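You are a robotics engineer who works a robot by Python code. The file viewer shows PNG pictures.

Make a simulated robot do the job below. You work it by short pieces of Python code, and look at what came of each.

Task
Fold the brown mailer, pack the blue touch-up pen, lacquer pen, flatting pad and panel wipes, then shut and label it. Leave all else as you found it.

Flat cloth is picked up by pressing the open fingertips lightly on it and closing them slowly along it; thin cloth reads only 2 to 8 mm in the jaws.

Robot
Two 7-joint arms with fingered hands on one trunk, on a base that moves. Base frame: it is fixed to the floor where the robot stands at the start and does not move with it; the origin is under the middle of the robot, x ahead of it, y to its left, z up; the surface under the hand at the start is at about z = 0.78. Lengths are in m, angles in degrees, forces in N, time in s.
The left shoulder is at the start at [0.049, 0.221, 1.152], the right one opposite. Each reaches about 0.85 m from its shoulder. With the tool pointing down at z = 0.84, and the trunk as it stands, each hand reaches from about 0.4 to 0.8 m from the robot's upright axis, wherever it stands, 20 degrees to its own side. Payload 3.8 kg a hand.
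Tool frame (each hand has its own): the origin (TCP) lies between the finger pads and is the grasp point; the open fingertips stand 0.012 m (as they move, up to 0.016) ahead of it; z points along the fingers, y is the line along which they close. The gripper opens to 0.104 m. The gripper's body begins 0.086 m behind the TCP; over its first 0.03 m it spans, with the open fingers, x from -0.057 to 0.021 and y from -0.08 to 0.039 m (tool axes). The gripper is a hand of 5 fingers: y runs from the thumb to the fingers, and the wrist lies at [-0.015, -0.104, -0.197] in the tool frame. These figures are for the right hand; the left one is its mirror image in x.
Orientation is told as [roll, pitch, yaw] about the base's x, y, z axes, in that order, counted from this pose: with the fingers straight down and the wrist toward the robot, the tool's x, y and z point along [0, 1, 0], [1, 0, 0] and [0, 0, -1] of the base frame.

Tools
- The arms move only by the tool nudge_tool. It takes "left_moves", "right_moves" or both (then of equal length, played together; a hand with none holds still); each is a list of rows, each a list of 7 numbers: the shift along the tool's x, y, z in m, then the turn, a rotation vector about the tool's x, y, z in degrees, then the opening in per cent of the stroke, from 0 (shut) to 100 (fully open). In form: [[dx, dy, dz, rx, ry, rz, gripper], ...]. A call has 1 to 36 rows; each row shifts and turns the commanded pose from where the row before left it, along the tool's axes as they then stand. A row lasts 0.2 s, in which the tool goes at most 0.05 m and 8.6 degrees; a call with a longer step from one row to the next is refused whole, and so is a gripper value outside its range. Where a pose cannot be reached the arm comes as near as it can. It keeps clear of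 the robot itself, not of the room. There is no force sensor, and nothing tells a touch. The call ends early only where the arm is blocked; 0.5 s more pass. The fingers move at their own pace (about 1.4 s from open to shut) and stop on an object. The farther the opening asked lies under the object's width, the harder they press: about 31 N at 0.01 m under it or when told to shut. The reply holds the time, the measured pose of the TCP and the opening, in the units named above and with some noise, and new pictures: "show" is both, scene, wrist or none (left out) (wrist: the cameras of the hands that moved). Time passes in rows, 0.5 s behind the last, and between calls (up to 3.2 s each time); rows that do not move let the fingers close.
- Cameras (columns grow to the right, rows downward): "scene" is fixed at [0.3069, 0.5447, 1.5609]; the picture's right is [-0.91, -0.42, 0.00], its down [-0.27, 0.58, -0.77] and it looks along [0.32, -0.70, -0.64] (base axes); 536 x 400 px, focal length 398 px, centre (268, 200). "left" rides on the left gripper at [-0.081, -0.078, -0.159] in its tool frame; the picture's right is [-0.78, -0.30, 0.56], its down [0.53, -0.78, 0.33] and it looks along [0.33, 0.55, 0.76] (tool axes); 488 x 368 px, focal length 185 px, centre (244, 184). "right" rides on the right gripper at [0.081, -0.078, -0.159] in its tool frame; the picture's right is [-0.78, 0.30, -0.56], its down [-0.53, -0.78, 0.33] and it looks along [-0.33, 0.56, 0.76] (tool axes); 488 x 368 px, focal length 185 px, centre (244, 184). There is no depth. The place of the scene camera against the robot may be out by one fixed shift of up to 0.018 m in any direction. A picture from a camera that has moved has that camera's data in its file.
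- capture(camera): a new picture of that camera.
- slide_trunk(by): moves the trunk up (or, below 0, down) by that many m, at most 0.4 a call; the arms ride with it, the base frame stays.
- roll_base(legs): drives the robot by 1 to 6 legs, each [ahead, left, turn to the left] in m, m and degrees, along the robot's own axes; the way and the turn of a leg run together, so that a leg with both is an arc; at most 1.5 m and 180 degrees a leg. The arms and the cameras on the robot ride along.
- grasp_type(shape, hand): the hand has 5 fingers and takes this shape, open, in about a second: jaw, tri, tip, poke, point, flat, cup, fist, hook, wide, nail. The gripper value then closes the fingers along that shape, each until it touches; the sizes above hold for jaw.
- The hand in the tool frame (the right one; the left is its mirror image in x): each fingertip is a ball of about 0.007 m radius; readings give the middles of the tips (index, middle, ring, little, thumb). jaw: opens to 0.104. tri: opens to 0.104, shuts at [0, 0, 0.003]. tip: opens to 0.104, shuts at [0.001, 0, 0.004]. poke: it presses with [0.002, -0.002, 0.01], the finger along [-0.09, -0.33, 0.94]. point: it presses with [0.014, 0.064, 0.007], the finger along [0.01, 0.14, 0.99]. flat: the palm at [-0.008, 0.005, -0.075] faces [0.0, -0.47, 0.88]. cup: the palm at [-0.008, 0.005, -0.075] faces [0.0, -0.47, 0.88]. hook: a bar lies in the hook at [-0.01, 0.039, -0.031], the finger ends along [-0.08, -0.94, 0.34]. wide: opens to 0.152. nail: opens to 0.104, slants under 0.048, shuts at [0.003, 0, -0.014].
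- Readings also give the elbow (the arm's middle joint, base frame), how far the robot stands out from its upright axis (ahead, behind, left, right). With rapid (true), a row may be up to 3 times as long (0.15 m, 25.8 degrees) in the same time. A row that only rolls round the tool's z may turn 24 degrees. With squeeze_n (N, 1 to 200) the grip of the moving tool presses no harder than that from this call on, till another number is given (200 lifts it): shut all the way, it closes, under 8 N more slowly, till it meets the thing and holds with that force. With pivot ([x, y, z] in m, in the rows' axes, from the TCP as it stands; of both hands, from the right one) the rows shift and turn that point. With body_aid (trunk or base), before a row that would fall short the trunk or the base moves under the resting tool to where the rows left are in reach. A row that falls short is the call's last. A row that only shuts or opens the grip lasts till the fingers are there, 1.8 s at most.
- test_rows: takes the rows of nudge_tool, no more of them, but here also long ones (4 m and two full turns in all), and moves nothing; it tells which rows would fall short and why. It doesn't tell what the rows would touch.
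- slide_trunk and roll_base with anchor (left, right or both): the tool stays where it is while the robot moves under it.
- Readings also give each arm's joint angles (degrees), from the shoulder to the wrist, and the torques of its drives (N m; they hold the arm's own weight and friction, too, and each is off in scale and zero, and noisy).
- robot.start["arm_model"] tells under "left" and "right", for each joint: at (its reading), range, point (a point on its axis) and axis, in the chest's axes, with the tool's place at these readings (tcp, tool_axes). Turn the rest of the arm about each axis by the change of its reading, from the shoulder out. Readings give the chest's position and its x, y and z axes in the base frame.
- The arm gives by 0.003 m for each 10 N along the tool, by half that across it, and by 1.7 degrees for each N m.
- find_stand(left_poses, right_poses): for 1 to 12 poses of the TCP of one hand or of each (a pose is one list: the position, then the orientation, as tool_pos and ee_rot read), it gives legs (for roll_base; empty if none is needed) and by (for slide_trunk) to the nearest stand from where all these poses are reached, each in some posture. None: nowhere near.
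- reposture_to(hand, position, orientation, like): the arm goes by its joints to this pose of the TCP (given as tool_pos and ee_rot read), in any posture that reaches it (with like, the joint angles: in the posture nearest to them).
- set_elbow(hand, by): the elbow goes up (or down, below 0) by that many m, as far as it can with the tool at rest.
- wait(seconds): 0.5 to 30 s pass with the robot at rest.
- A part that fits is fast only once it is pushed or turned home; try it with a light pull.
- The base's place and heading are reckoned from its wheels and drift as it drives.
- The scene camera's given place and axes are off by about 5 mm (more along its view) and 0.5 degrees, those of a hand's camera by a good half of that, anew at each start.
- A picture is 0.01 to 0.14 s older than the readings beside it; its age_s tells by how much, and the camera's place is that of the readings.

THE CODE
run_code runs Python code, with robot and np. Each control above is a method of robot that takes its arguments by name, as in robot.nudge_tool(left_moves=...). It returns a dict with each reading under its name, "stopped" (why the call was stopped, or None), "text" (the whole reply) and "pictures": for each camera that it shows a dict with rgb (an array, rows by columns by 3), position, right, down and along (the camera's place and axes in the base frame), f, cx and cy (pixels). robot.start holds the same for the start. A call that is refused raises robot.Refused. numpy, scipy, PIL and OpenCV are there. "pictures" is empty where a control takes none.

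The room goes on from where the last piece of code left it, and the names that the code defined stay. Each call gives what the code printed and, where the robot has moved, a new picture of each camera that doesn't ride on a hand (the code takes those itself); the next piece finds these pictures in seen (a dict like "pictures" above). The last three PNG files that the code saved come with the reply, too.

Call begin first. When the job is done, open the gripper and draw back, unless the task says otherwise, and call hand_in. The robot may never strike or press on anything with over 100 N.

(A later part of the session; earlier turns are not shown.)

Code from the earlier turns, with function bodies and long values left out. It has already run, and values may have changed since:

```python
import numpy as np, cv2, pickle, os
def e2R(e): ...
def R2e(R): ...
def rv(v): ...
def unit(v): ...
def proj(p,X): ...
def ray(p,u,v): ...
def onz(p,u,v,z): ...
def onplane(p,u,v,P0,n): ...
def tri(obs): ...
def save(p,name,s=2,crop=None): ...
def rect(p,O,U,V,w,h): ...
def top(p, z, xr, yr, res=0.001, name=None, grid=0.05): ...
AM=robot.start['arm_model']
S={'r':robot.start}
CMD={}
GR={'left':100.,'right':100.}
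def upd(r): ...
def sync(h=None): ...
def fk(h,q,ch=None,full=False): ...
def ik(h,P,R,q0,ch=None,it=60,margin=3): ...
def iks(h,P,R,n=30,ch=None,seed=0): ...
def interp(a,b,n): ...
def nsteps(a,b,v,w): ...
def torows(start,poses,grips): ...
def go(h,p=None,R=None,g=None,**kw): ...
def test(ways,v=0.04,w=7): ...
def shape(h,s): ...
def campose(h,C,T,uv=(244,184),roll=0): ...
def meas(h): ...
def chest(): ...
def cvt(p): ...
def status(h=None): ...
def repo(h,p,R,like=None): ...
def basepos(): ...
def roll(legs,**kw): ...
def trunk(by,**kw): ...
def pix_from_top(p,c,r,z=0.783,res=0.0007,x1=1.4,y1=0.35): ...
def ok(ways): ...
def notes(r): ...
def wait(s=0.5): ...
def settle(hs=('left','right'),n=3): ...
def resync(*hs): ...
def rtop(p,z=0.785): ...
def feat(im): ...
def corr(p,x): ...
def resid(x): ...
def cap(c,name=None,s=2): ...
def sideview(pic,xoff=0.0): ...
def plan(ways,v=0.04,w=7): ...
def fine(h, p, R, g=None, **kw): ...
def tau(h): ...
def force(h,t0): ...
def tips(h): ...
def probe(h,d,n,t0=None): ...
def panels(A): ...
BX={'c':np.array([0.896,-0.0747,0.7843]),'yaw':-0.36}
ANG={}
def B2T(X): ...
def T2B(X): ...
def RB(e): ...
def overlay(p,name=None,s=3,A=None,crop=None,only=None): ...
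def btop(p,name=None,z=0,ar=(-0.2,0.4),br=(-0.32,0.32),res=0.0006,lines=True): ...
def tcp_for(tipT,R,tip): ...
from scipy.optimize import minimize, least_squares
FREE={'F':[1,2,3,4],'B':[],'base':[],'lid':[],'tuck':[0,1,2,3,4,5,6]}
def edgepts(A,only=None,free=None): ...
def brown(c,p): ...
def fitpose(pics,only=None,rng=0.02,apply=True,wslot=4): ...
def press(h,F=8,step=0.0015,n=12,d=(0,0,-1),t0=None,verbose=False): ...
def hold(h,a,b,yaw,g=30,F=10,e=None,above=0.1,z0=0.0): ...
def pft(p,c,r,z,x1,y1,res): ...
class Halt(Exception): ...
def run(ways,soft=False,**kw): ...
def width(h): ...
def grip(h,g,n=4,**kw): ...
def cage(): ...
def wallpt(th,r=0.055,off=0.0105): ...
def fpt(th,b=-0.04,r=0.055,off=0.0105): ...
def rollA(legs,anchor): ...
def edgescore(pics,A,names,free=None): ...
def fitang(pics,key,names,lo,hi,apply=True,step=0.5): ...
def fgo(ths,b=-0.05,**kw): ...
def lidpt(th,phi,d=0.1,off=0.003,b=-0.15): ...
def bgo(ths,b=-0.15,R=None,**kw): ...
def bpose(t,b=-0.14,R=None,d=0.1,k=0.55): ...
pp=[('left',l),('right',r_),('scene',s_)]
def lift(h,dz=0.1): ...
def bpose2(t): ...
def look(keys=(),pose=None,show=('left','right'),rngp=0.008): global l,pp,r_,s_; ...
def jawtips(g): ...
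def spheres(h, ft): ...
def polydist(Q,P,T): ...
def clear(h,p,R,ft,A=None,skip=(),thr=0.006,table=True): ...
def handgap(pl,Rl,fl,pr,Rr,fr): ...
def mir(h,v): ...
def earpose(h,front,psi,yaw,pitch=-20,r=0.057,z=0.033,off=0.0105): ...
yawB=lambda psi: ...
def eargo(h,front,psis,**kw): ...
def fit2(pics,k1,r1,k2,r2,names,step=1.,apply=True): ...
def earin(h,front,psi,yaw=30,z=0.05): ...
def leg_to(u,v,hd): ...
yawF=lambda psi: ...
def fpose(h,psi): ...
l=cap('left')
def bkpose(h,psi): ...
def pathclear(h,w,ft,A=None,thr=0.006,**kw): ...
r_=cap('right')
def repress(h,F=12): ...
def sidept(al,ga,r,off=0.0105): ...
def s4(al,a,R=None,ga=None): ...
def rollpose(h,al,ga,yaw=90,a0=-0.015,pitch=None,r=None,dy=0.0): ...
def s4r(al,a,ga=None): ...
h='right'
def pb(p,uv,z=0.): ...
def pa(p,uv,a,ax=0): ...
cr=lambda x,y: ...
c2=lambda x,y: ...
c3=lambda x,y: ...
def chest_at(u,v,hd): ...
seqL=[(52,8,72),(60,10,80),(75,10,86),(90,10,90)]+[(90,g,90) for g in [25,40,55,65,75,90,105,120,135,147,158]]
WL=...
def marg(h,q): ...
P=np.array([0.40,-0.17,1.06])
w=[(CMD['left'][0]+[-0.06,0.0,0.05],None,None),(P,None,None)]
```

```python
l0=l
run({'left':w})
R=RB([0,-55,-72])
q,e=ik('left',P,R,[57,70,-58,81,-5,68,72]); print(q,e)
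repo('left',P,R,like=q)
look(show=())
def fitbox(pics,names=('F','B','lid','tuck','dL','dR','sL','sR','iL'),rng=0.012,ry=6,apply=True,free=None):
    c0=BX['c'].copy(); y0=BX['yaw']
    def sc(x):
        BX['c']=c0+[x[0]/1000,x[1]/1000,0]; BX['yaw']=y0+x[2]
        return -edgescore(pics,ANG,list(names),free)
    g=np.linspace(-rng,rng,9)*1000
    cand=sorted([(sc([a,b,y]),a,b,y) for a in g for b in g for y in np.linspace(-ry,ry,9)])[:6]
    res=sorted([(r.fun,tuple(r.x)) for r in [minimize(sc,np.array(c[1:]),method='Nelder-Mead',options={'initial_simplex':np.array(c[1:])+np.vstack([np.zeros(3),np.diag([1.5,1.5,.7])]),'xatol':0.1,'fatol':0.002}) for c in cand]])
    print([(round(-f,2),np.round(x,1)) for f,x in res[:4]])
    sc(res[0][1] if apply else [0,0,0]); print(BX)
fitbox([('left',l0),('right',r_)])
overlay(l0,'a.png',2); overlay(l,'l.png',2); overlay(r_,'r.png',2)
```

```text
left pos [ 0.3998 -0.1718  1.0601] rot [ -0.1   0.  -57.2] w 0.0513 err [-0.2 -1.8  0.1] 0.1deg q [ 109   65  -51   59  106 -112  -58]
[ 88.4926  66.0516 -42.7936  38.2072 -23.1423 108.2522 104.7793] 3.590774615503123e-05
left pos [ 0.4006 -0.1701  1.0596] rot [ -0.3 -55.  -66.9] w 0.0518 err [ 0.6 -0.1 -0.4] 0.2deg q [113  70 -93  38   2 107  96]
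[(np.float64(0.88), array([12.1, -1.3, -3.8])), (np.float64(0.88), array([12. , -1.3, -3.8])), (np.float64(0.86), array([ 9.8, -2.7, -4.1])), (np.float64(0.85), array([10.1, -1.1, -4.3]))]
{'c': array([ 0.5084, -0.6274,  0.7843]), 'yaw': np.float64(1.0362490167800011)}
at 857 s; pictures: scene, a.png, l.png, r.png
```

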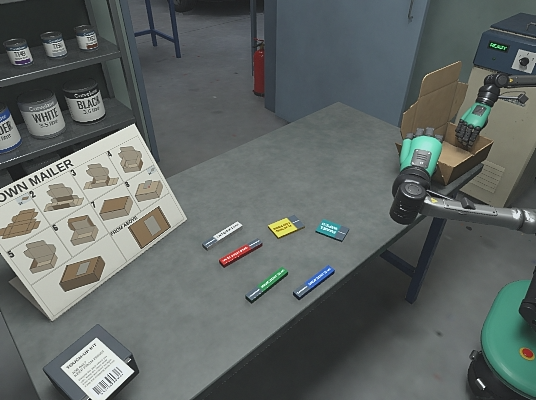

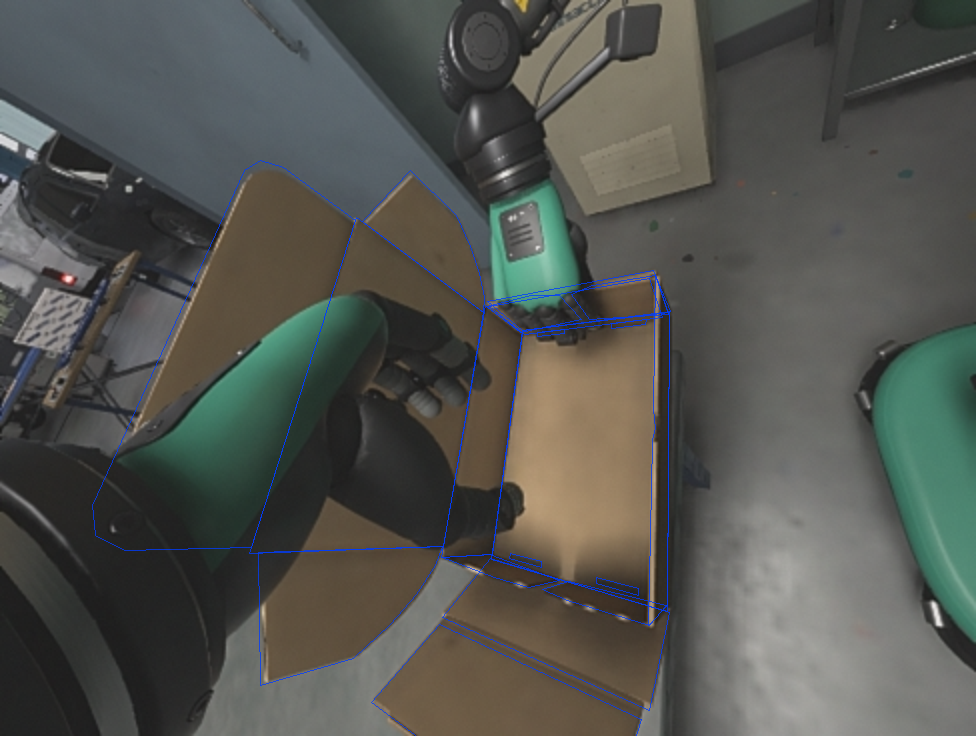

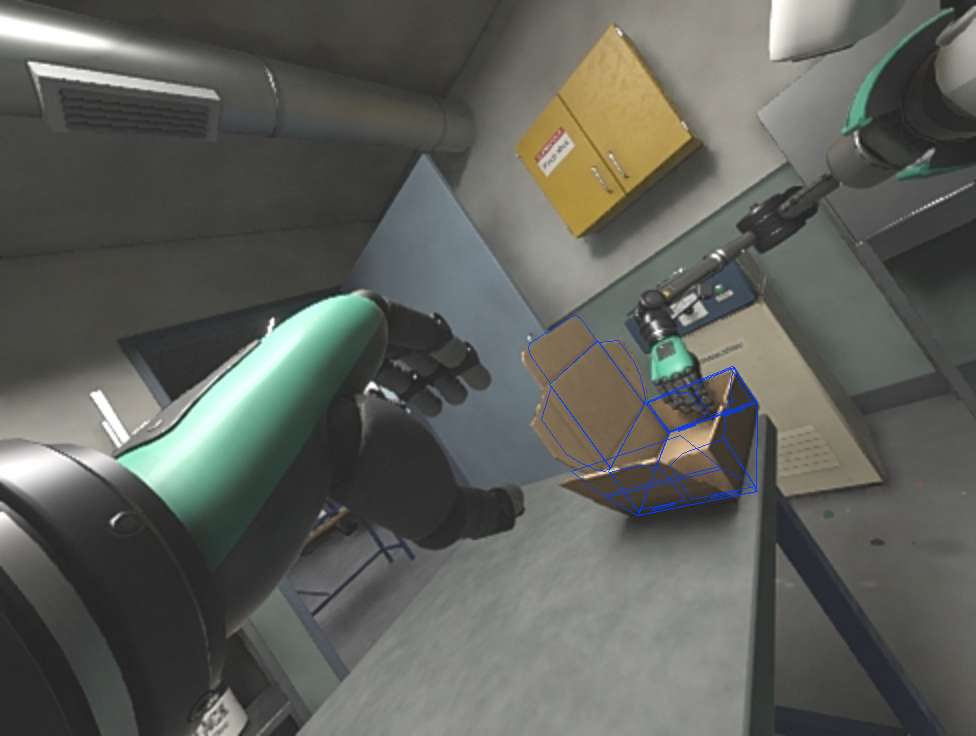

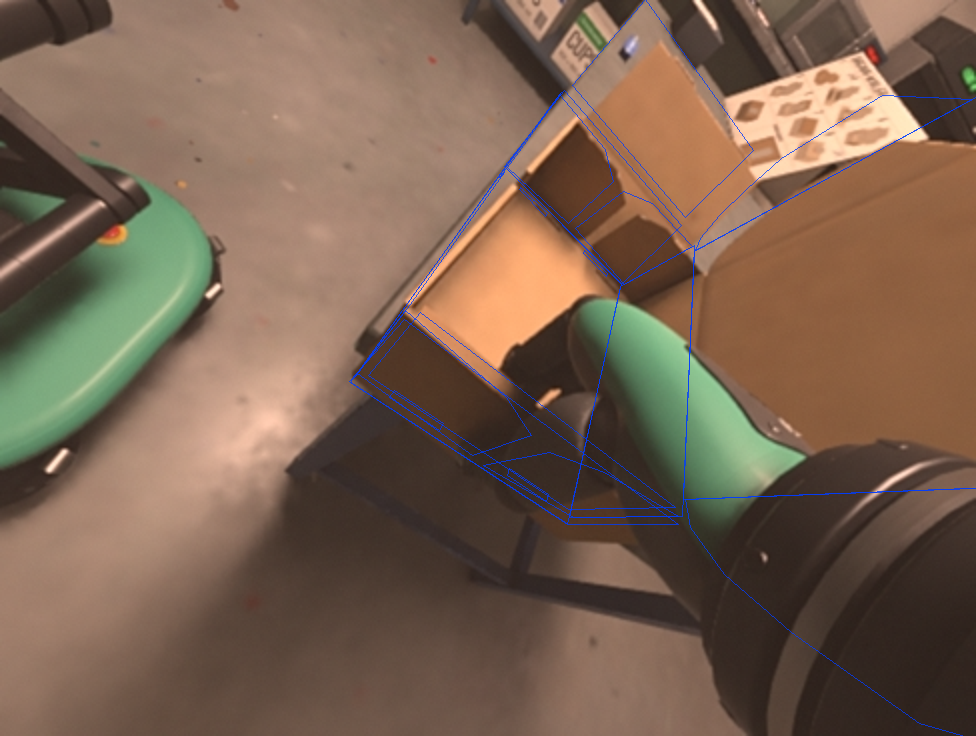

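```python
go('right',None,None,40,quiet=True); wait(1)
look(show=())
fitbox([('left',l),('right',r_)],rng=0.016,ry=7)
overlay(l,'l.png',5,crop=(240,130,420,290)); overlay(r_,'r.png',2); print(np.round(T2B(tips('right'))*1000))
```

```text
[(np.float64(1.16), array([12.2,  6.5, -5.4])), (np.float64(1.16), array([12.2,  6.6, -5.4])), (np.float64(1.16), array([12.2,  6.4, -5.4])), (np.float64(1.15), array([12.3,  5.2, -5.3]))]
{'c': array([ 0.5206, -0.6209,  0.7843]), 'yaw': np.float64(-4.343967824888436)}
[[ -25. -104.   27.]
 [  -8. -100.   26.]
 [   8.  -98.   29.]
 [  23.  -94.   43.]
 [ -11. -159.   28.]]
at 860 s; pictures: scene, l.png, r.png
```

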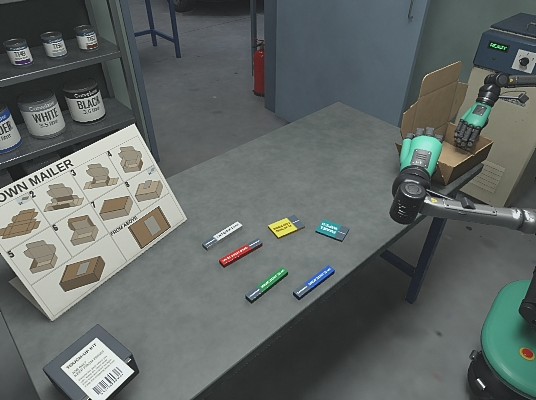

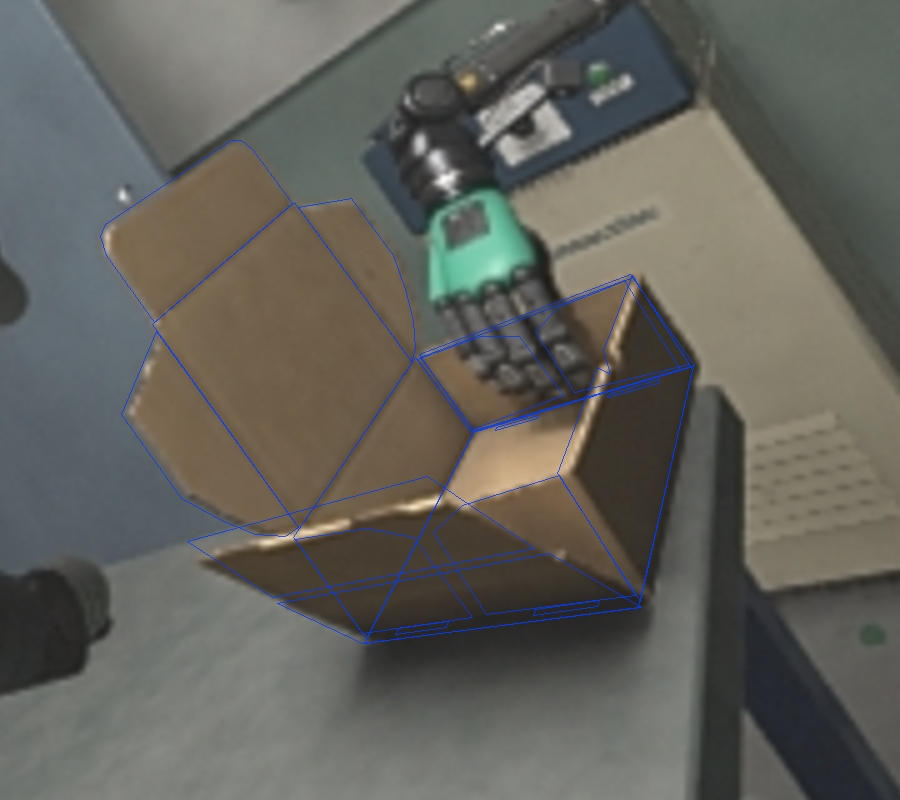

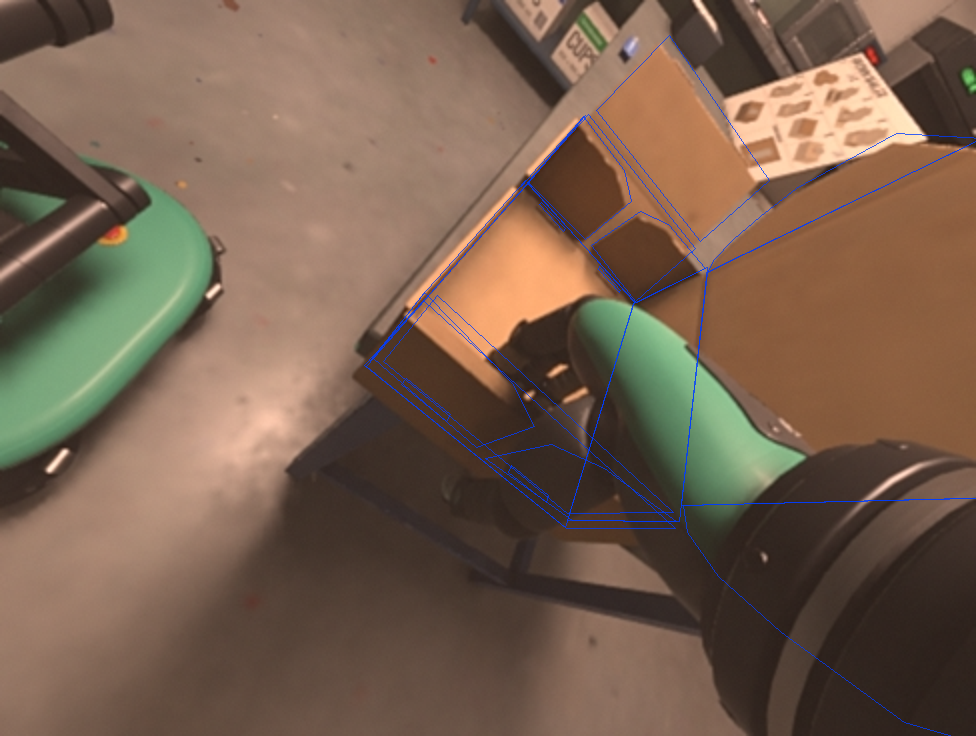

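```python
FR2={**FREE,'sR':[0,1,2,3],'B':[0,1,2],'F':[0,1,2,3,4,5,6],'base':[0],'lid':[0,2]}
fitbox([('left',l),('right',r_)],names=('F','B','sR','eFL','eBL','lid','tuck','dL','dR'),rng=0.012,ry=3,free=FR2)
fit2([('left',l),('right',r_)],'sL',(44,60),'iL',(0,16),['iL'])
overlay(r_,'a.png',2)
go('right',CMD['right'][0]+[0,0,0.085],quiet=True)
w=[(B2T([-0.015,-0.045,0.115]),RB([0,0,80]),50)]
print(pathclear('right',w,jawtips(50)),ok({'right':w})); run({'right':w})
look(show=())
fitbox([('left',l),('right',r_)],names=('F','B','sR','eFL','eBL','lid','tuck','dL','dR'),rng=0.006,ry=2,free=FR2)
overlay(l,'l.png',5,crop=(240,130,420,290)); overlay(r_,'r.png',2)
```

```text
[(np.float64(1.09), array([-3.3, -8.9,  0.3])), (np.float64(1.09), array([-3.4, -9.1,  0.4])), (np.float64(1.08), array([-2.9, -3.1,  0.1])), (np.float64(1.08), array([-2.8, -3.1,  0.1]))]
{'c': array([ 0.5173, -0.6298,  0.7843]), 'yaw': np.float64(-4.000918822966317)}
[(1.62, 51.0, 2.0), (1.61, 50.0, 4.0), (1.61, 52.0, 0.0), (1.59, 51.0, 1.0), (1.59, 49.0, 6.0)]
True True
right pos [ 0.4987 -0.6735  0.8968] rot [ 0.2  0.6 76.1] w 0.0513 err [-0.5  0.1 -2.5] 0.6deg q [105  44 -82 100 -81  62 167]
[(np.float64(1.22), array([-0.5, -1. , -0.4])), (np.float64(1.22), array([-0.4, -1. , -0.4])), (np.float64(1.22), array([-0.5, -1. , -0.4])), (np.float64(1.22), array([-0.5, -0.9, -0.5]))]
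{'c': array([ 0.5168, -0.6308,  0.7843]), 'yaw': np.float64(-4.379358875361564)}
at 862 s; pictures: scene, a.png, l.png, r.png
```

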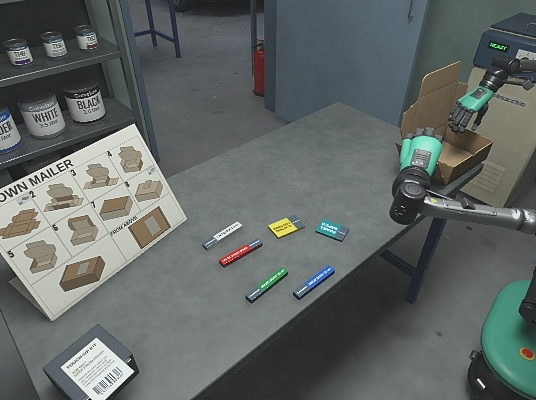

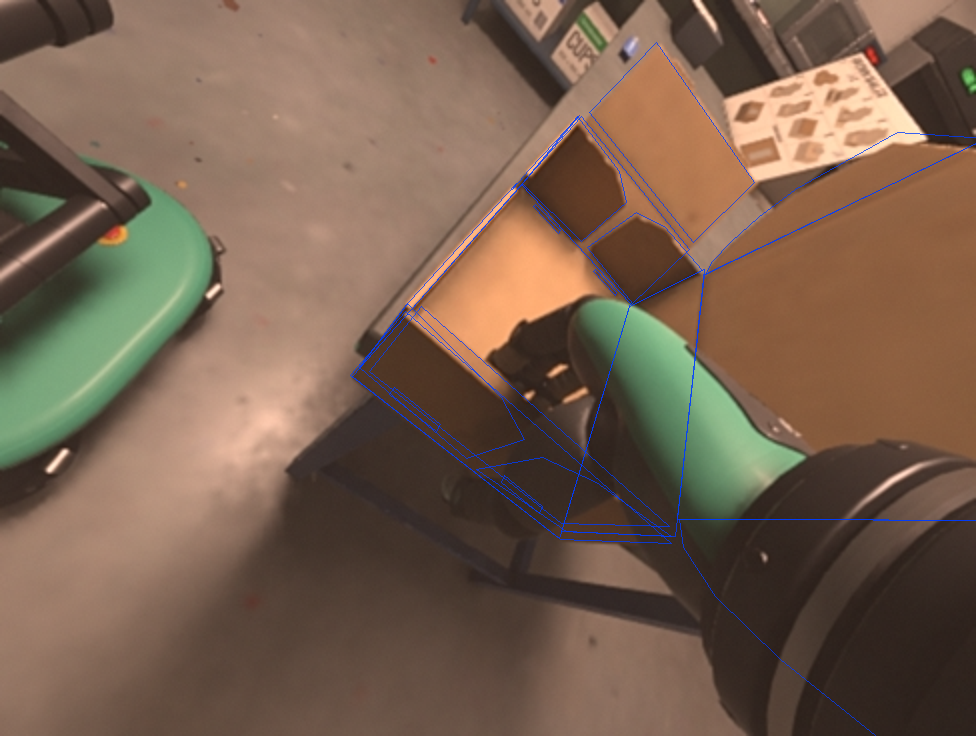

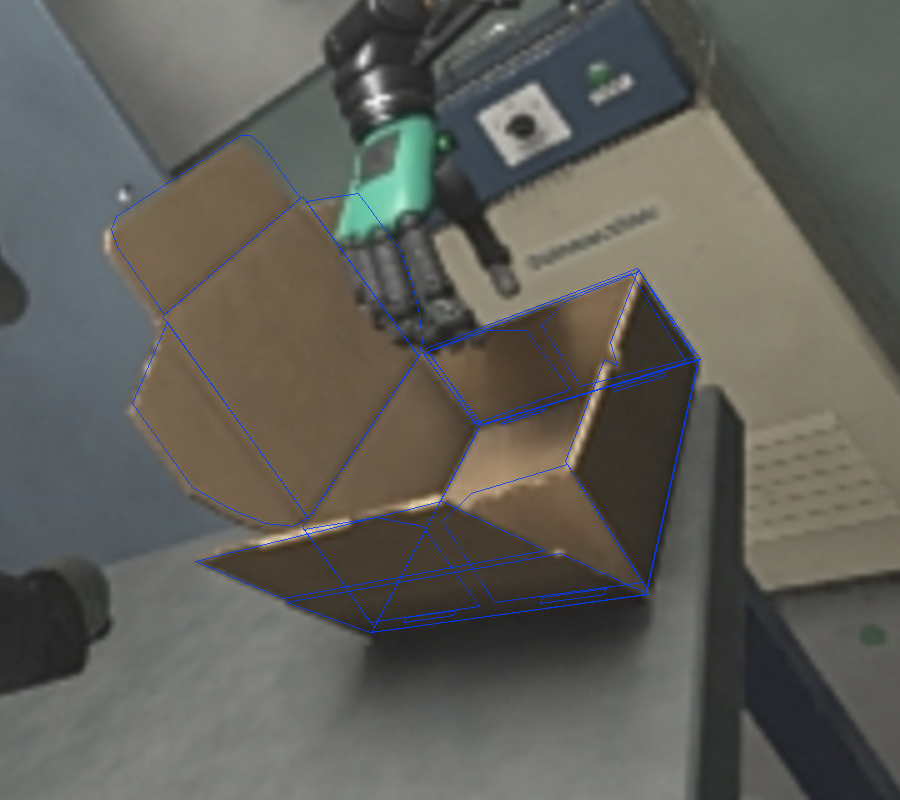

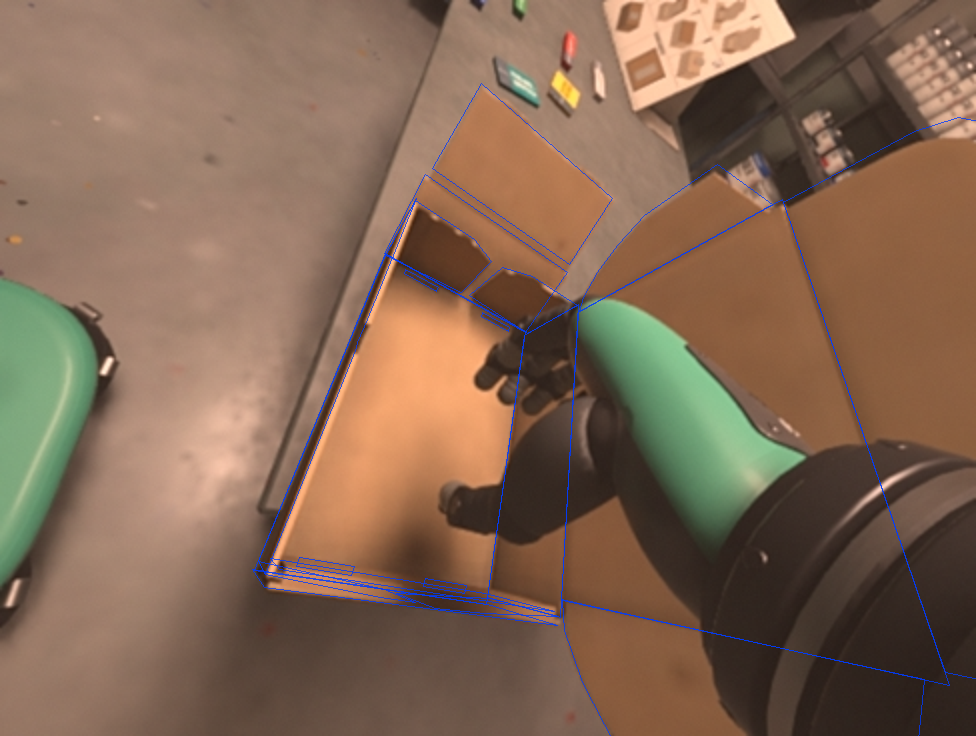

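```python
R=RB([0,0,85])
print(pathclear('right',[(B2T([-0.015,-0.04,0.115]),R,50),(B2T([-0.015,-0.04,0.012]),R,50)],jawtips(50),thr=0.004))
hold('right',-0.015,-0.04,85,50,16,above=0.115)
h='left'
p,R,g=rollpose(h,44,8,72); print(T2B(p),clear(h,p,R,jawtips(100)))
p,R,g=rollpose(h,48,8,72,pitch=-48); print(T2B(p),clear(h,p,R,jawtips(100)))
p,R,g=rollpose(h,45,8,72,pitch=-45); print(T2B(p),clear(h,p,R,jawtips(100)))
```

```text
near (7, 8, ['base-t0:1', 'base-t1:1', 'base-t2:3', 'base-t4:2'])
False
right at [ 0.4991 -0.6695  0.8061] [-0.1  0.1 80.8] err [ 0.3  0.1 -0.2] q [ 96  43 -86  98 -83  54 157]
right pressed cmd [ 0.4991 -0.6695  0.7831] meas [ 0.4999 -0.6677  0.7949] F [  1.1   1.4 -18. ] steps 9
[-0.0263  0.2604  0.0467] ['table-t4:-5']
[-0.0279  0.2588  0.0582] ['iL-t0:0', 'iL-t1:5']
[-0.0286  0.2658  0.0554] []
at 871 s; pictures: scene
```

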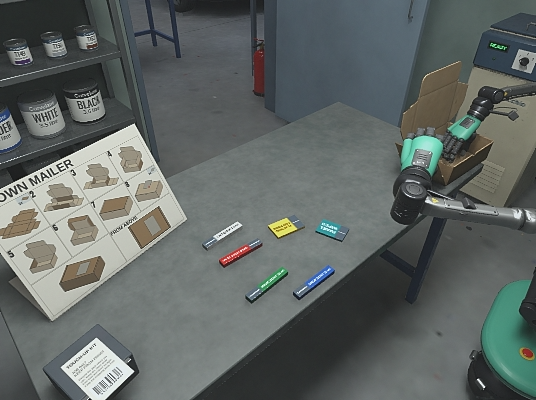

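```python
p,R,g=rollpose(h,45,8,72,pitch=-45)
w=[(p+[0,0.05,0.06],R,100),(p+[0,0.01,0.0],R,100)]
print(pathclear(h,w,jawtips(100)))
wA=[rollpose(h,*s) for s in [(60,10,80),(75,10,86),(90,10,90)]]
wB=[rollpose(h,90,g) for g in [25,40,55,65]]
if ok({h:w+wA+wB}):
    go(h,*w[0]); fine(h,*w[1]); t0=tau(h)
    run({h:wA},v=0.02,w=5,squeeze_n=30); print(force(h,t0))
    ANG.update(sL=90,iL=10); look(show=()); overlay(r_,'a.png',2)
    run({h:wB},v=0.012,w=5); print(force(h,t0))
    ANG.update(sL=90,iL=65)
look(show=('left','right')); print(np.round(T2B(tips(h))*1000)); status('right')
```

```text
True
left pos [ 0.5085 -0.3151  0.9008] rot [ -0.3 -45.  -76.2] w 0.0976 err [-0.1 -1.5  1.1] 0.2deg q [ 98  52 -95  41  -4  94  80]
left at [ 0.5096 -0.353   0.8405] [ -0.2 -45.  -76.2] err [1.  0.6 0.8] q [ 93  52 -98  48  -1  86  73]
left pos [ 0.5131 -0.4674  0.8765] rot [  0.8 -54.8 -95.4] w 0.0969 err [-1.2 -1.1  2.2] 0.6deg q [ 92  35 -93  39   1  98  75]
[-0.4563 -1.4453  0.2013]
left pos [ 0.5113 -0.5114  0.8706] rot [  0.5 -43.5 -94.7] w 0.0283 err [0.9 5.4 1. ] 0.4deg q [ 99  40 -99  58  -5  82  77]
[ -0.3936 -12.2595  -1.3243]
[[-19. 107.  95.]
 [ -4. 101. 100.]
 [ 13.  88. 116.]
 [ 28.  96. 125.]
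 [-15. 126.  79.]]
right pos [ 0.5009 -0.6689  0.7943] rot [-0.3 -0.1 80.8] w 0.0542 err [ 1.8  0.5 11.2] 0.3deg q [ 95  42 -86  97 -84  53 157]
at 882 s; pictures: scene, a.png, l.png, r.png
```

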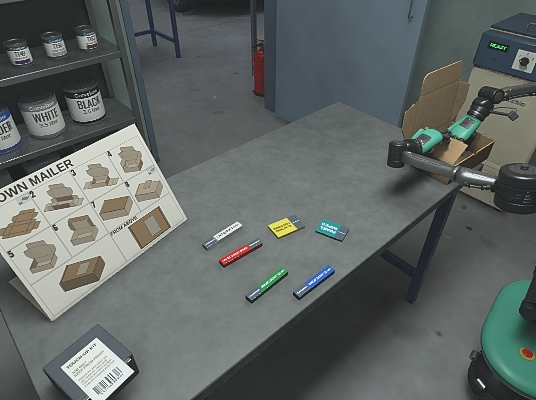

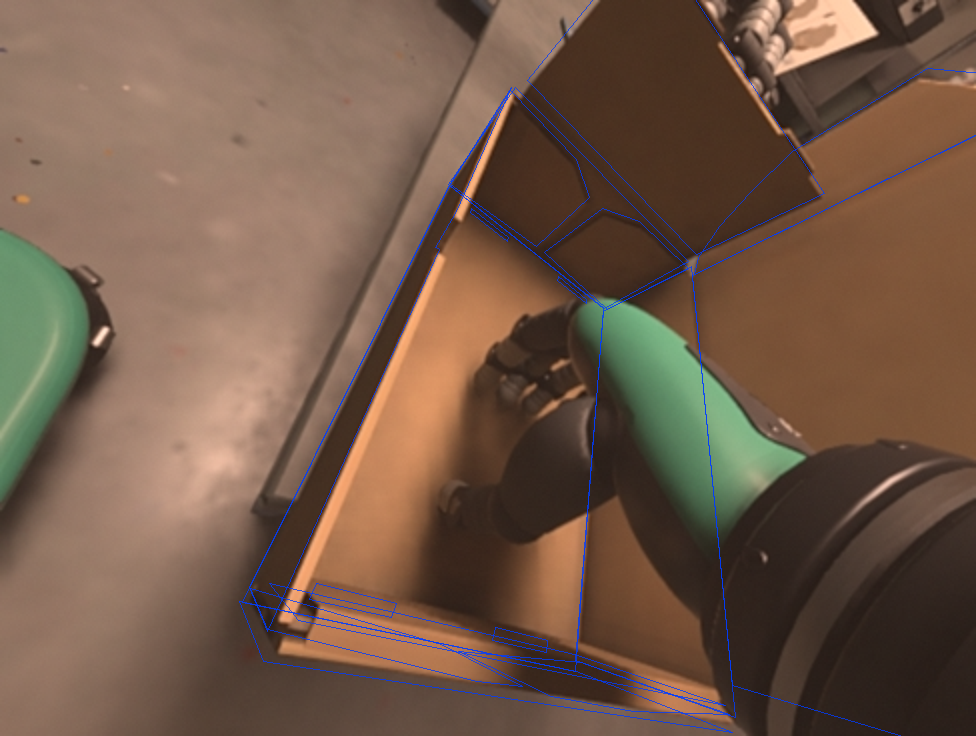

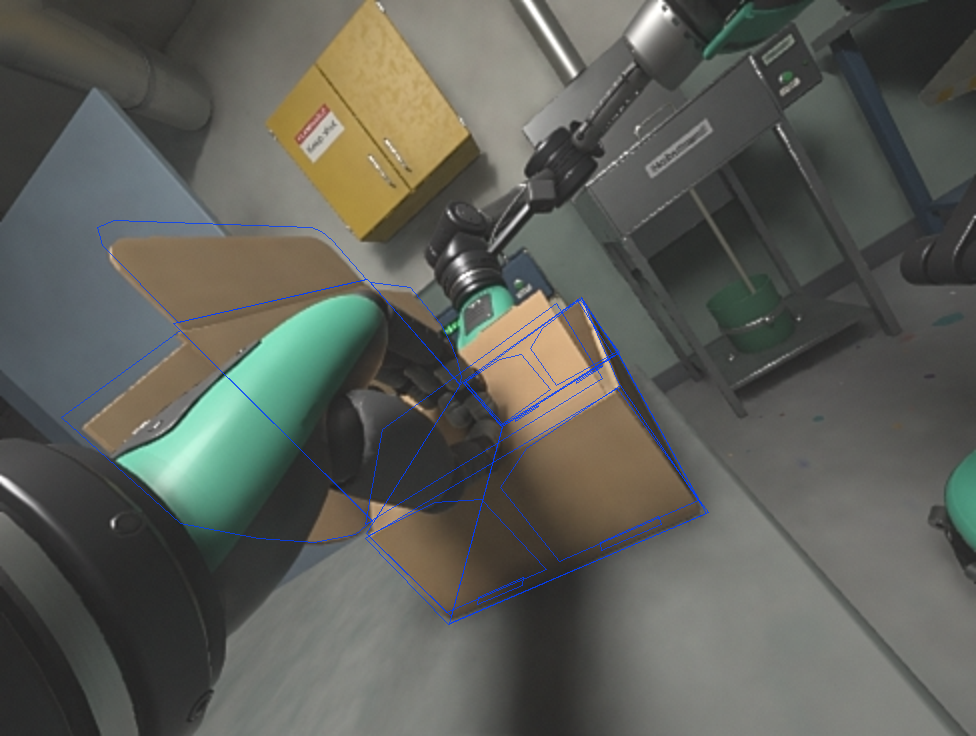

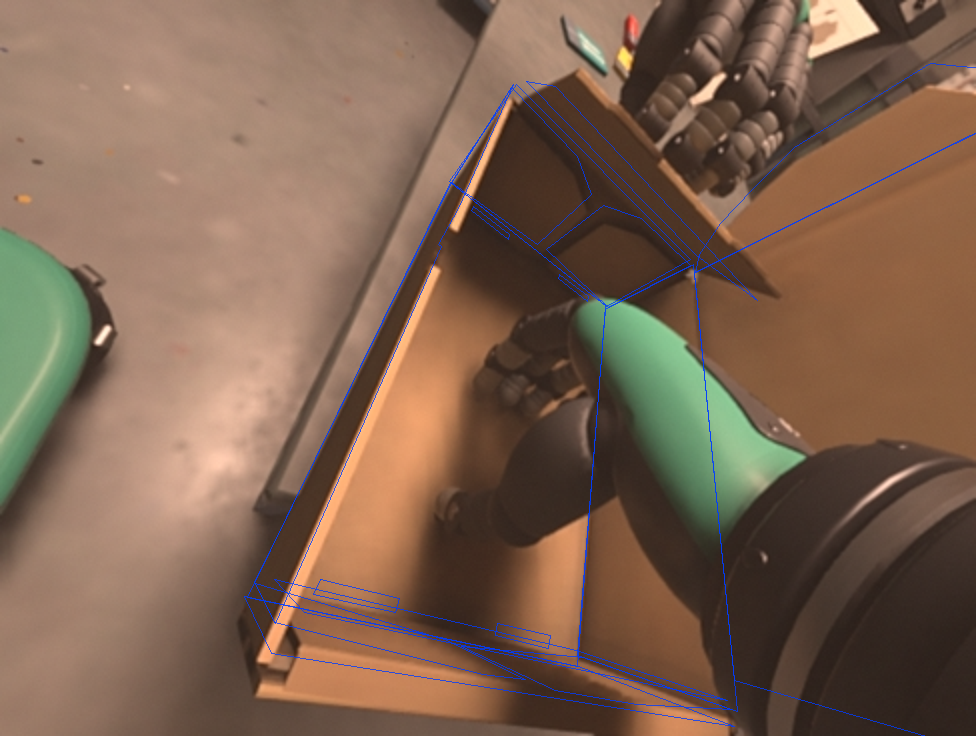

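```python
print(GR,[round(x[2]) for x in wA+wB]); print(S['r']['text'])
```

```text
{'left': 73.78252575352185, 'right': 50.0} [100, 100, 100, 100, 100, 88, 74]
time: 881.4
left_tool_pos: [0.2767, -0.6682, 0.8706]
left_ee_rot: [0.5, -43.5, -117.2]
left_gripper_width: 0.0283
left_shape: jaw
left_fingertips: [[-0.0045, 0.0144, 0.0019], [0.0105, 0.0215, 0.0022], [0.0282, 0.0423, -0.0001], [0.0427, 0.0431, -0.0127], [-0.0007, -0.0102, 0.0002]]
left_joint angles: [99.2, 39.7, -99.3, 57.7, -4.9, 82.0, 77.2]
left_joint torques: [15.01, -2.82, 5.56, 0.1, 1.95, 0.13, -0.23]
left_elbow: [0.1015, -0.3378, 1.0188]
right_tool_pos: [0.2068, -0.8097, 0.7943]
right_ee_rot: [-0.3, -0.1, 58.3]
right_gripper_width: 0.0542
right_shape: jaw
right_fingertips: [[0.0058, 0.0299, 0.0037], [-0.0118, 0.032, 0.004], [-0.0271, 0.0337, 0.0013], [-0.0427, 0.0364, -0.0125], [-0.0004, -0.038, 0.0032]]
right_joint angles: [95.2, 42.5, -86.4, 97.1, -84.1, 52.8, 156.7]
right_joint torques: [5.88, -1.83, 1.22, 0.37, -0.45, 0.13, 0.04]
right_elbow: [-0.1076, -1.0928, 1.0071]
left joints allow a turn about the tool's z of: [40.0, -90.0]
trunk travel left (down, up): [-0.138, 0.319]
robot x, y, heading: [-0.3136, -0.632, -14.5]
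stands out: [0.687, 0.378, 0.45, 0.464]
chest position: [-0.2698, -0.6392, 1.0565]
chest axes: [[0.9338, -0.2443, -0.2612], [0.2529, 0.9675, -0.0009], [0.253, -0.0652, 0.9653]]
at 882 s; pictures: none, as the robot has not moved
```

```python
p,R=CMD[h]
go(h,p-R[:,2]*0.014,R,None,v=0.005,quiet=True,squeeze_n=10)
go(h,None,None,100); wait(1)
print(np.round(T2B(tips(h))*1000), S['r']['left_fingertips'])
look(show=())
fitbox([('left',l),('right',r_)],names=('F','B','sR','eFL','eBL','lid','tuck','dL','dR'),rng=0.008,ry=2,free=FR2)
fit2(pp,'sL',(70,95),'iL',(20,70),['iL'],step=1.5)
overlay(l,'l.png',2); overlay(r_,'r.png',2)
```

```text
left pos [ 0.5079 -0.5088  0.8813] rot [  0.7 -43.8 -94.9] w 0.0992 err [-3.4 -1.6  1.6] 0.5deg q [100  40 -99  58  -5  83  78]
[[-23.  77. 137.]
 [ -6.  75. 137.]
 [ 11.  78. 139.]
 [ 26.  95. 148.]
 [-16. 162.  57.]] [[-0.0061, 0.0589, 0.003], [0.0108, 0.0597, 0.0043], [0.0281, 0.0595, 0.0011], [0.0429, 0.0536, -0.017], [-0.0003, -0.0581, 0.0019]]
[(np.float64(0.7), array([ 0.3,  2.4, -0.3])), (np.float64(0.7), array([ 0.3,  2.6, -0.3])), (np.float64(0.69), array([ 0.3,  2.4, -0.2])), (np.float64(0.69), array([-0.1,  3.4,  0.1]))]
{'c': array([ 0.5171, -0.6284,  0.7843]), 'yaw': np.float64(-4.697011705916935)}
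[(1.07, 92.5, 41.0), (1.06, 92.5, 39.5), (1.06, 94.0, 39.5), (1.05, 94.0, 38.0), (1.05, 82.0, 54.5)]
at 886 s; pictures: scene, l.png, r.png
```

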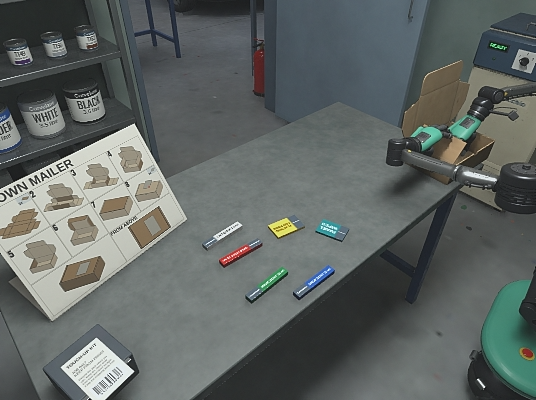

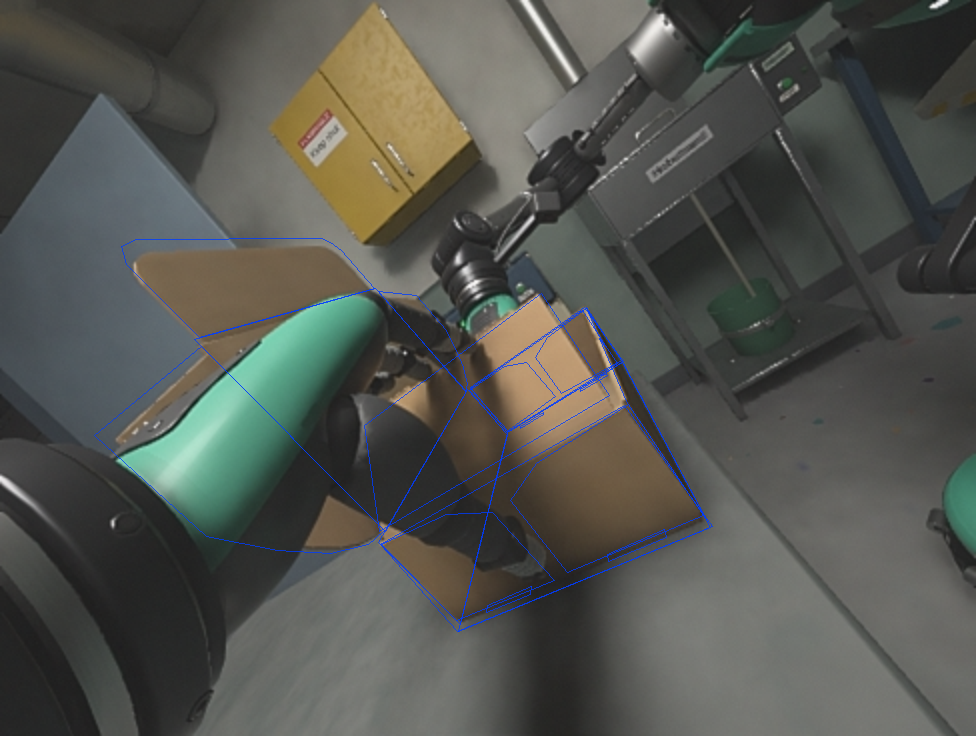

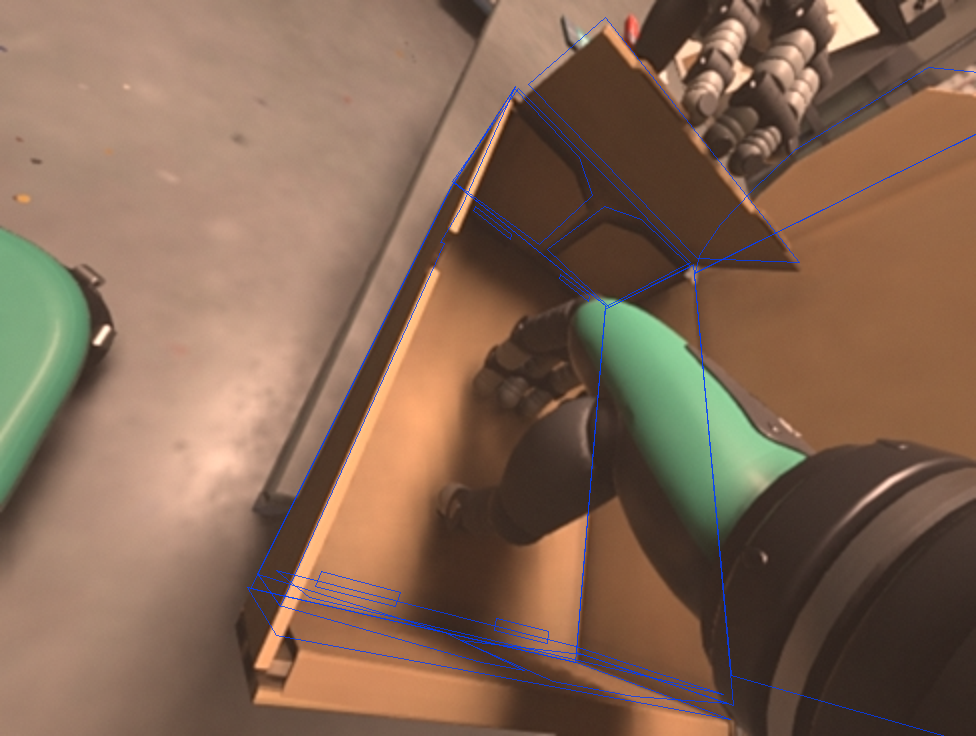

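```python
def fitpts(obs,s=2,apply=True):
    c0=BX['c'].copy(); y0=BX['yaw']
    def res(x):
        BX['c']=c0+[x[0]/1000,x[1]/1000,0]; BX['yaw']=y0+x[2]
        return np.concatenate([proj(p,B2T(X))-np.array(uv)/s for p,uv,X in obs])
    r=least_squares(res,[0,0,0.]); res(r.x if apply else [0,0,0]); print(np.round(r.x,1),np.round(r.fun,1),BX)
zt=0.0735
fitpts([(r_,(455,233),[-.081,.011,zt]),(r_,(435,268),[-.081,-.011,zt]),(r_,(261,668),[-.081,-.122,zt]),(r_,(512,101),[-.081,.122,zt]),(l,(704,516),[-.082,.1265,-.002]),(l,(461,618),[.082,.1265,-.002])])
ANG.update(sL=90); fitang(pp,'iL',['iL'],25,65)
overlay(l,'l.png',2); overlay(r_,'r.png',2)
```

```text
[ -1.2 -10.3  -0.3] [ 0.7 -1.4  1.8  0.8 -0.5  0.2  1.   0.2  1.4 -0.3  1.2 -0.2] {'c': array([ 0.5158, -0.6387,  0.7843]), 'yaw': np.float64(-4.955649719265417)}
iL [(43.0, 1.36), (44.5, 1.33), (36.0, 0.89)]
at 886 s; pictures: l.png, r.png
```

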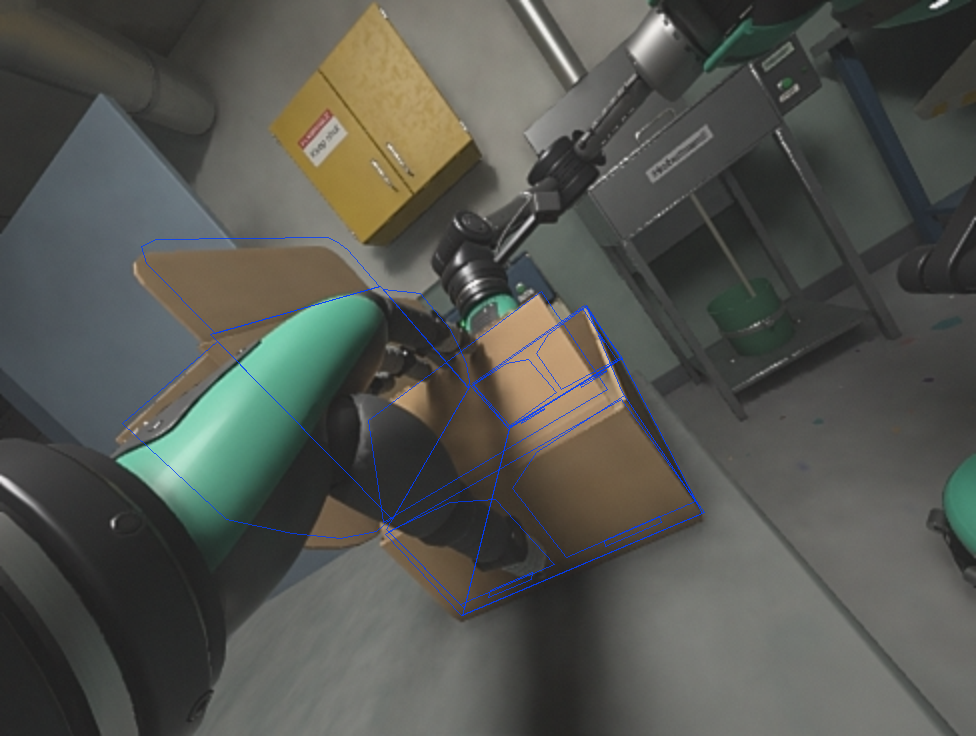

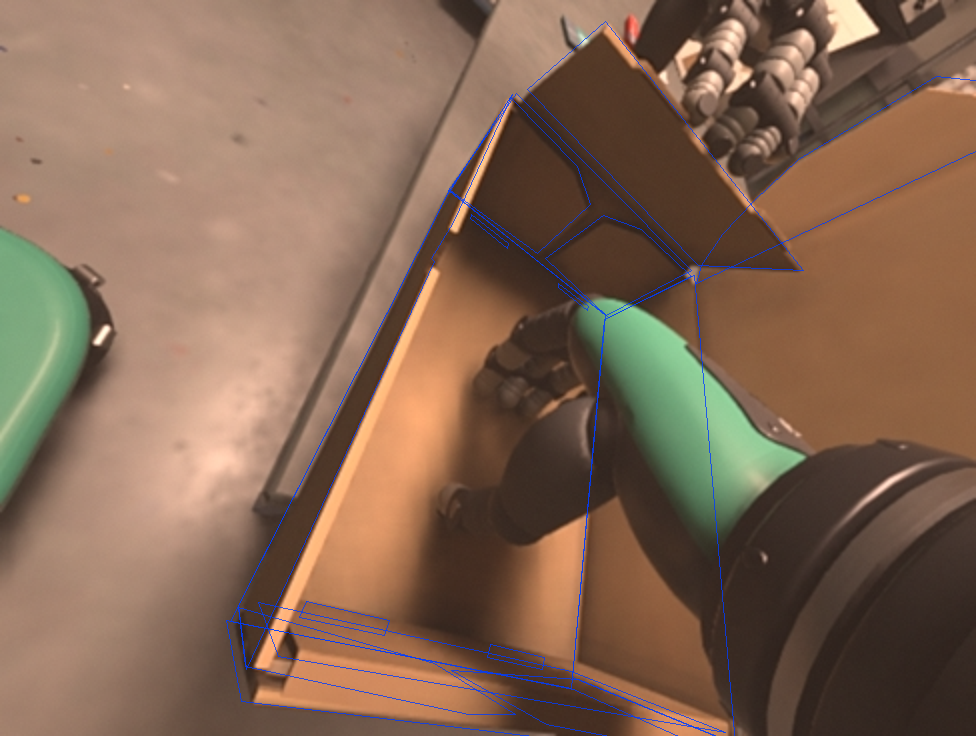

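```python
BX['c'][1]+=0.0015
for gs in [[55,65],[75,90],[105]]:
    wB=[rollpose(h,90,g,dy=0.002) for g in gs]
    run({h:wB},v=0.008,w=3,quiet=True); print(gs,round(GR[h]),width(h),np.round(T2B(tips(h))[[0,1,4]].ravel()*1000),np.round(force(h,t0),1))
    if width(h)<GR[h]*0.00104-0.012: break
ANG.update(iL=gs[-1]); look(show=('left','right'))
```

```text
[55, 65] 74 0.0752 [-22.  80. 115.  -5.  80. 116. -16. 145.  55.] [ 0.6 -2.7 -1.4]
[75, 90] 63 0.0663 [-22.  67.  92.  -5.  67.  92. -15. 139.  55.] [ 1.9 -0.5 -1.8]
[105] 57 0.0597 [-23.  68.  76.  -6.  69.  77. -17. 140.  53.] [ 1.7 -1.4 -2.1]
at 891 s; pictures: scene, l.png, r.png
```

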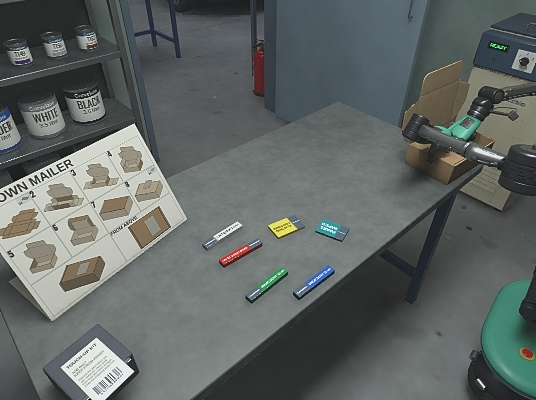

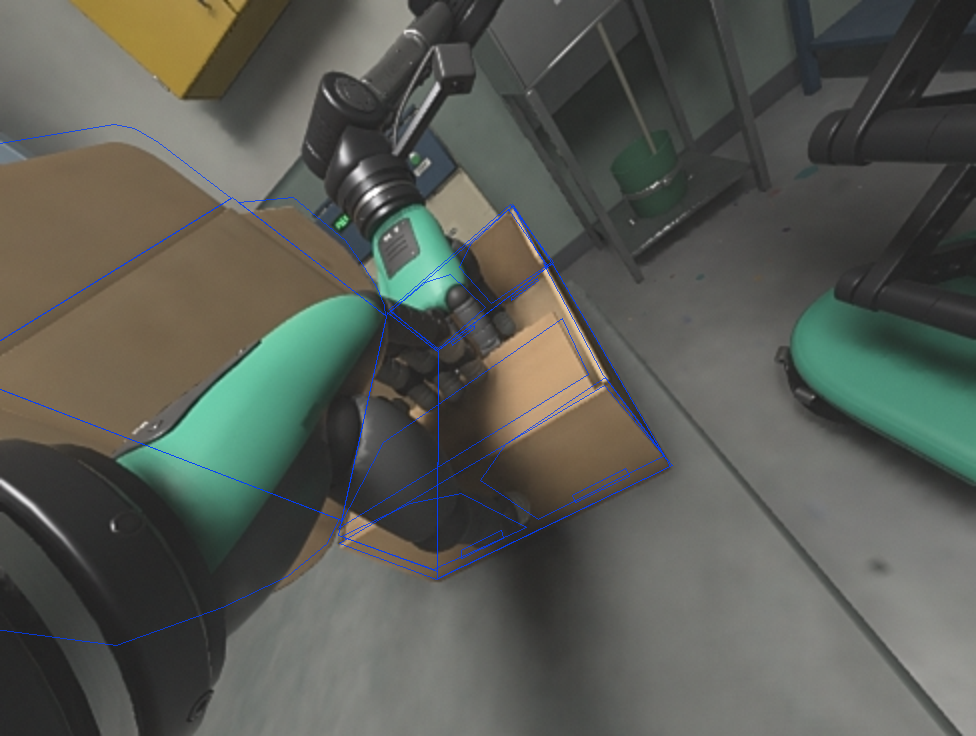

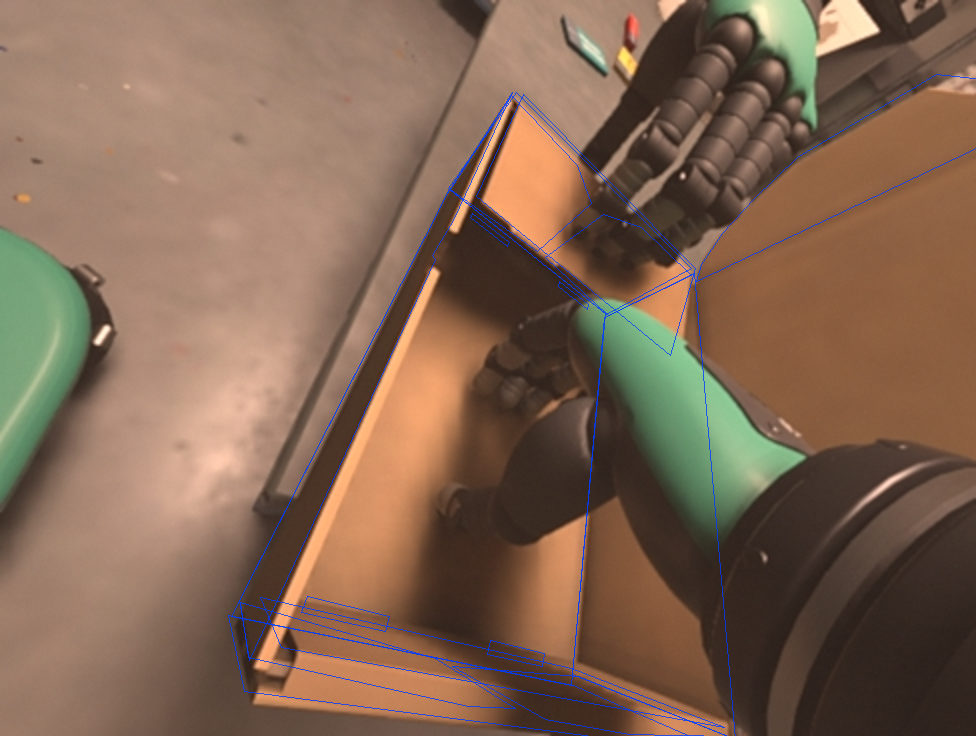

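```python
wB=[rollpose(h,90,g,dy=0.002) for g in [120,135]]
run({h:wB},v=0.008,w=3,quiet=True); print(round(GR[h]),width(h),np.round(T2B(tips(h))[[0,1,4]].ravel()*1000))
R=RB([0,0,-90])
go(h,B2T([-0.012,0.107,0.024]),R,46,v=0.006); wait(0.5); print(width(h),np.round(T2B(tips(h))[[0,1,4]].ravel()*1000))
ANG.update(iL=147); look(show=('left',)); save(r_,'r.png',5,crop=(200,0,400,200))
```

```text
41 0.0396 [-21.  83.  53.  -4.  79.  53. -15. 133.  52.]
left pos [ 0.5124 -0.5304  0.8093] rot [  0.5   0.  -95.1] w 0.0472 err [-0.7 -0.8  1. ] 0.5deg q [ 117   32 -117   73  -35   63   98]
0.0459 [-19.  75.  21.  -1.  73.  21. -13. 133.  23.]
at 895 s; pictures: scene, l.png, r.png
```

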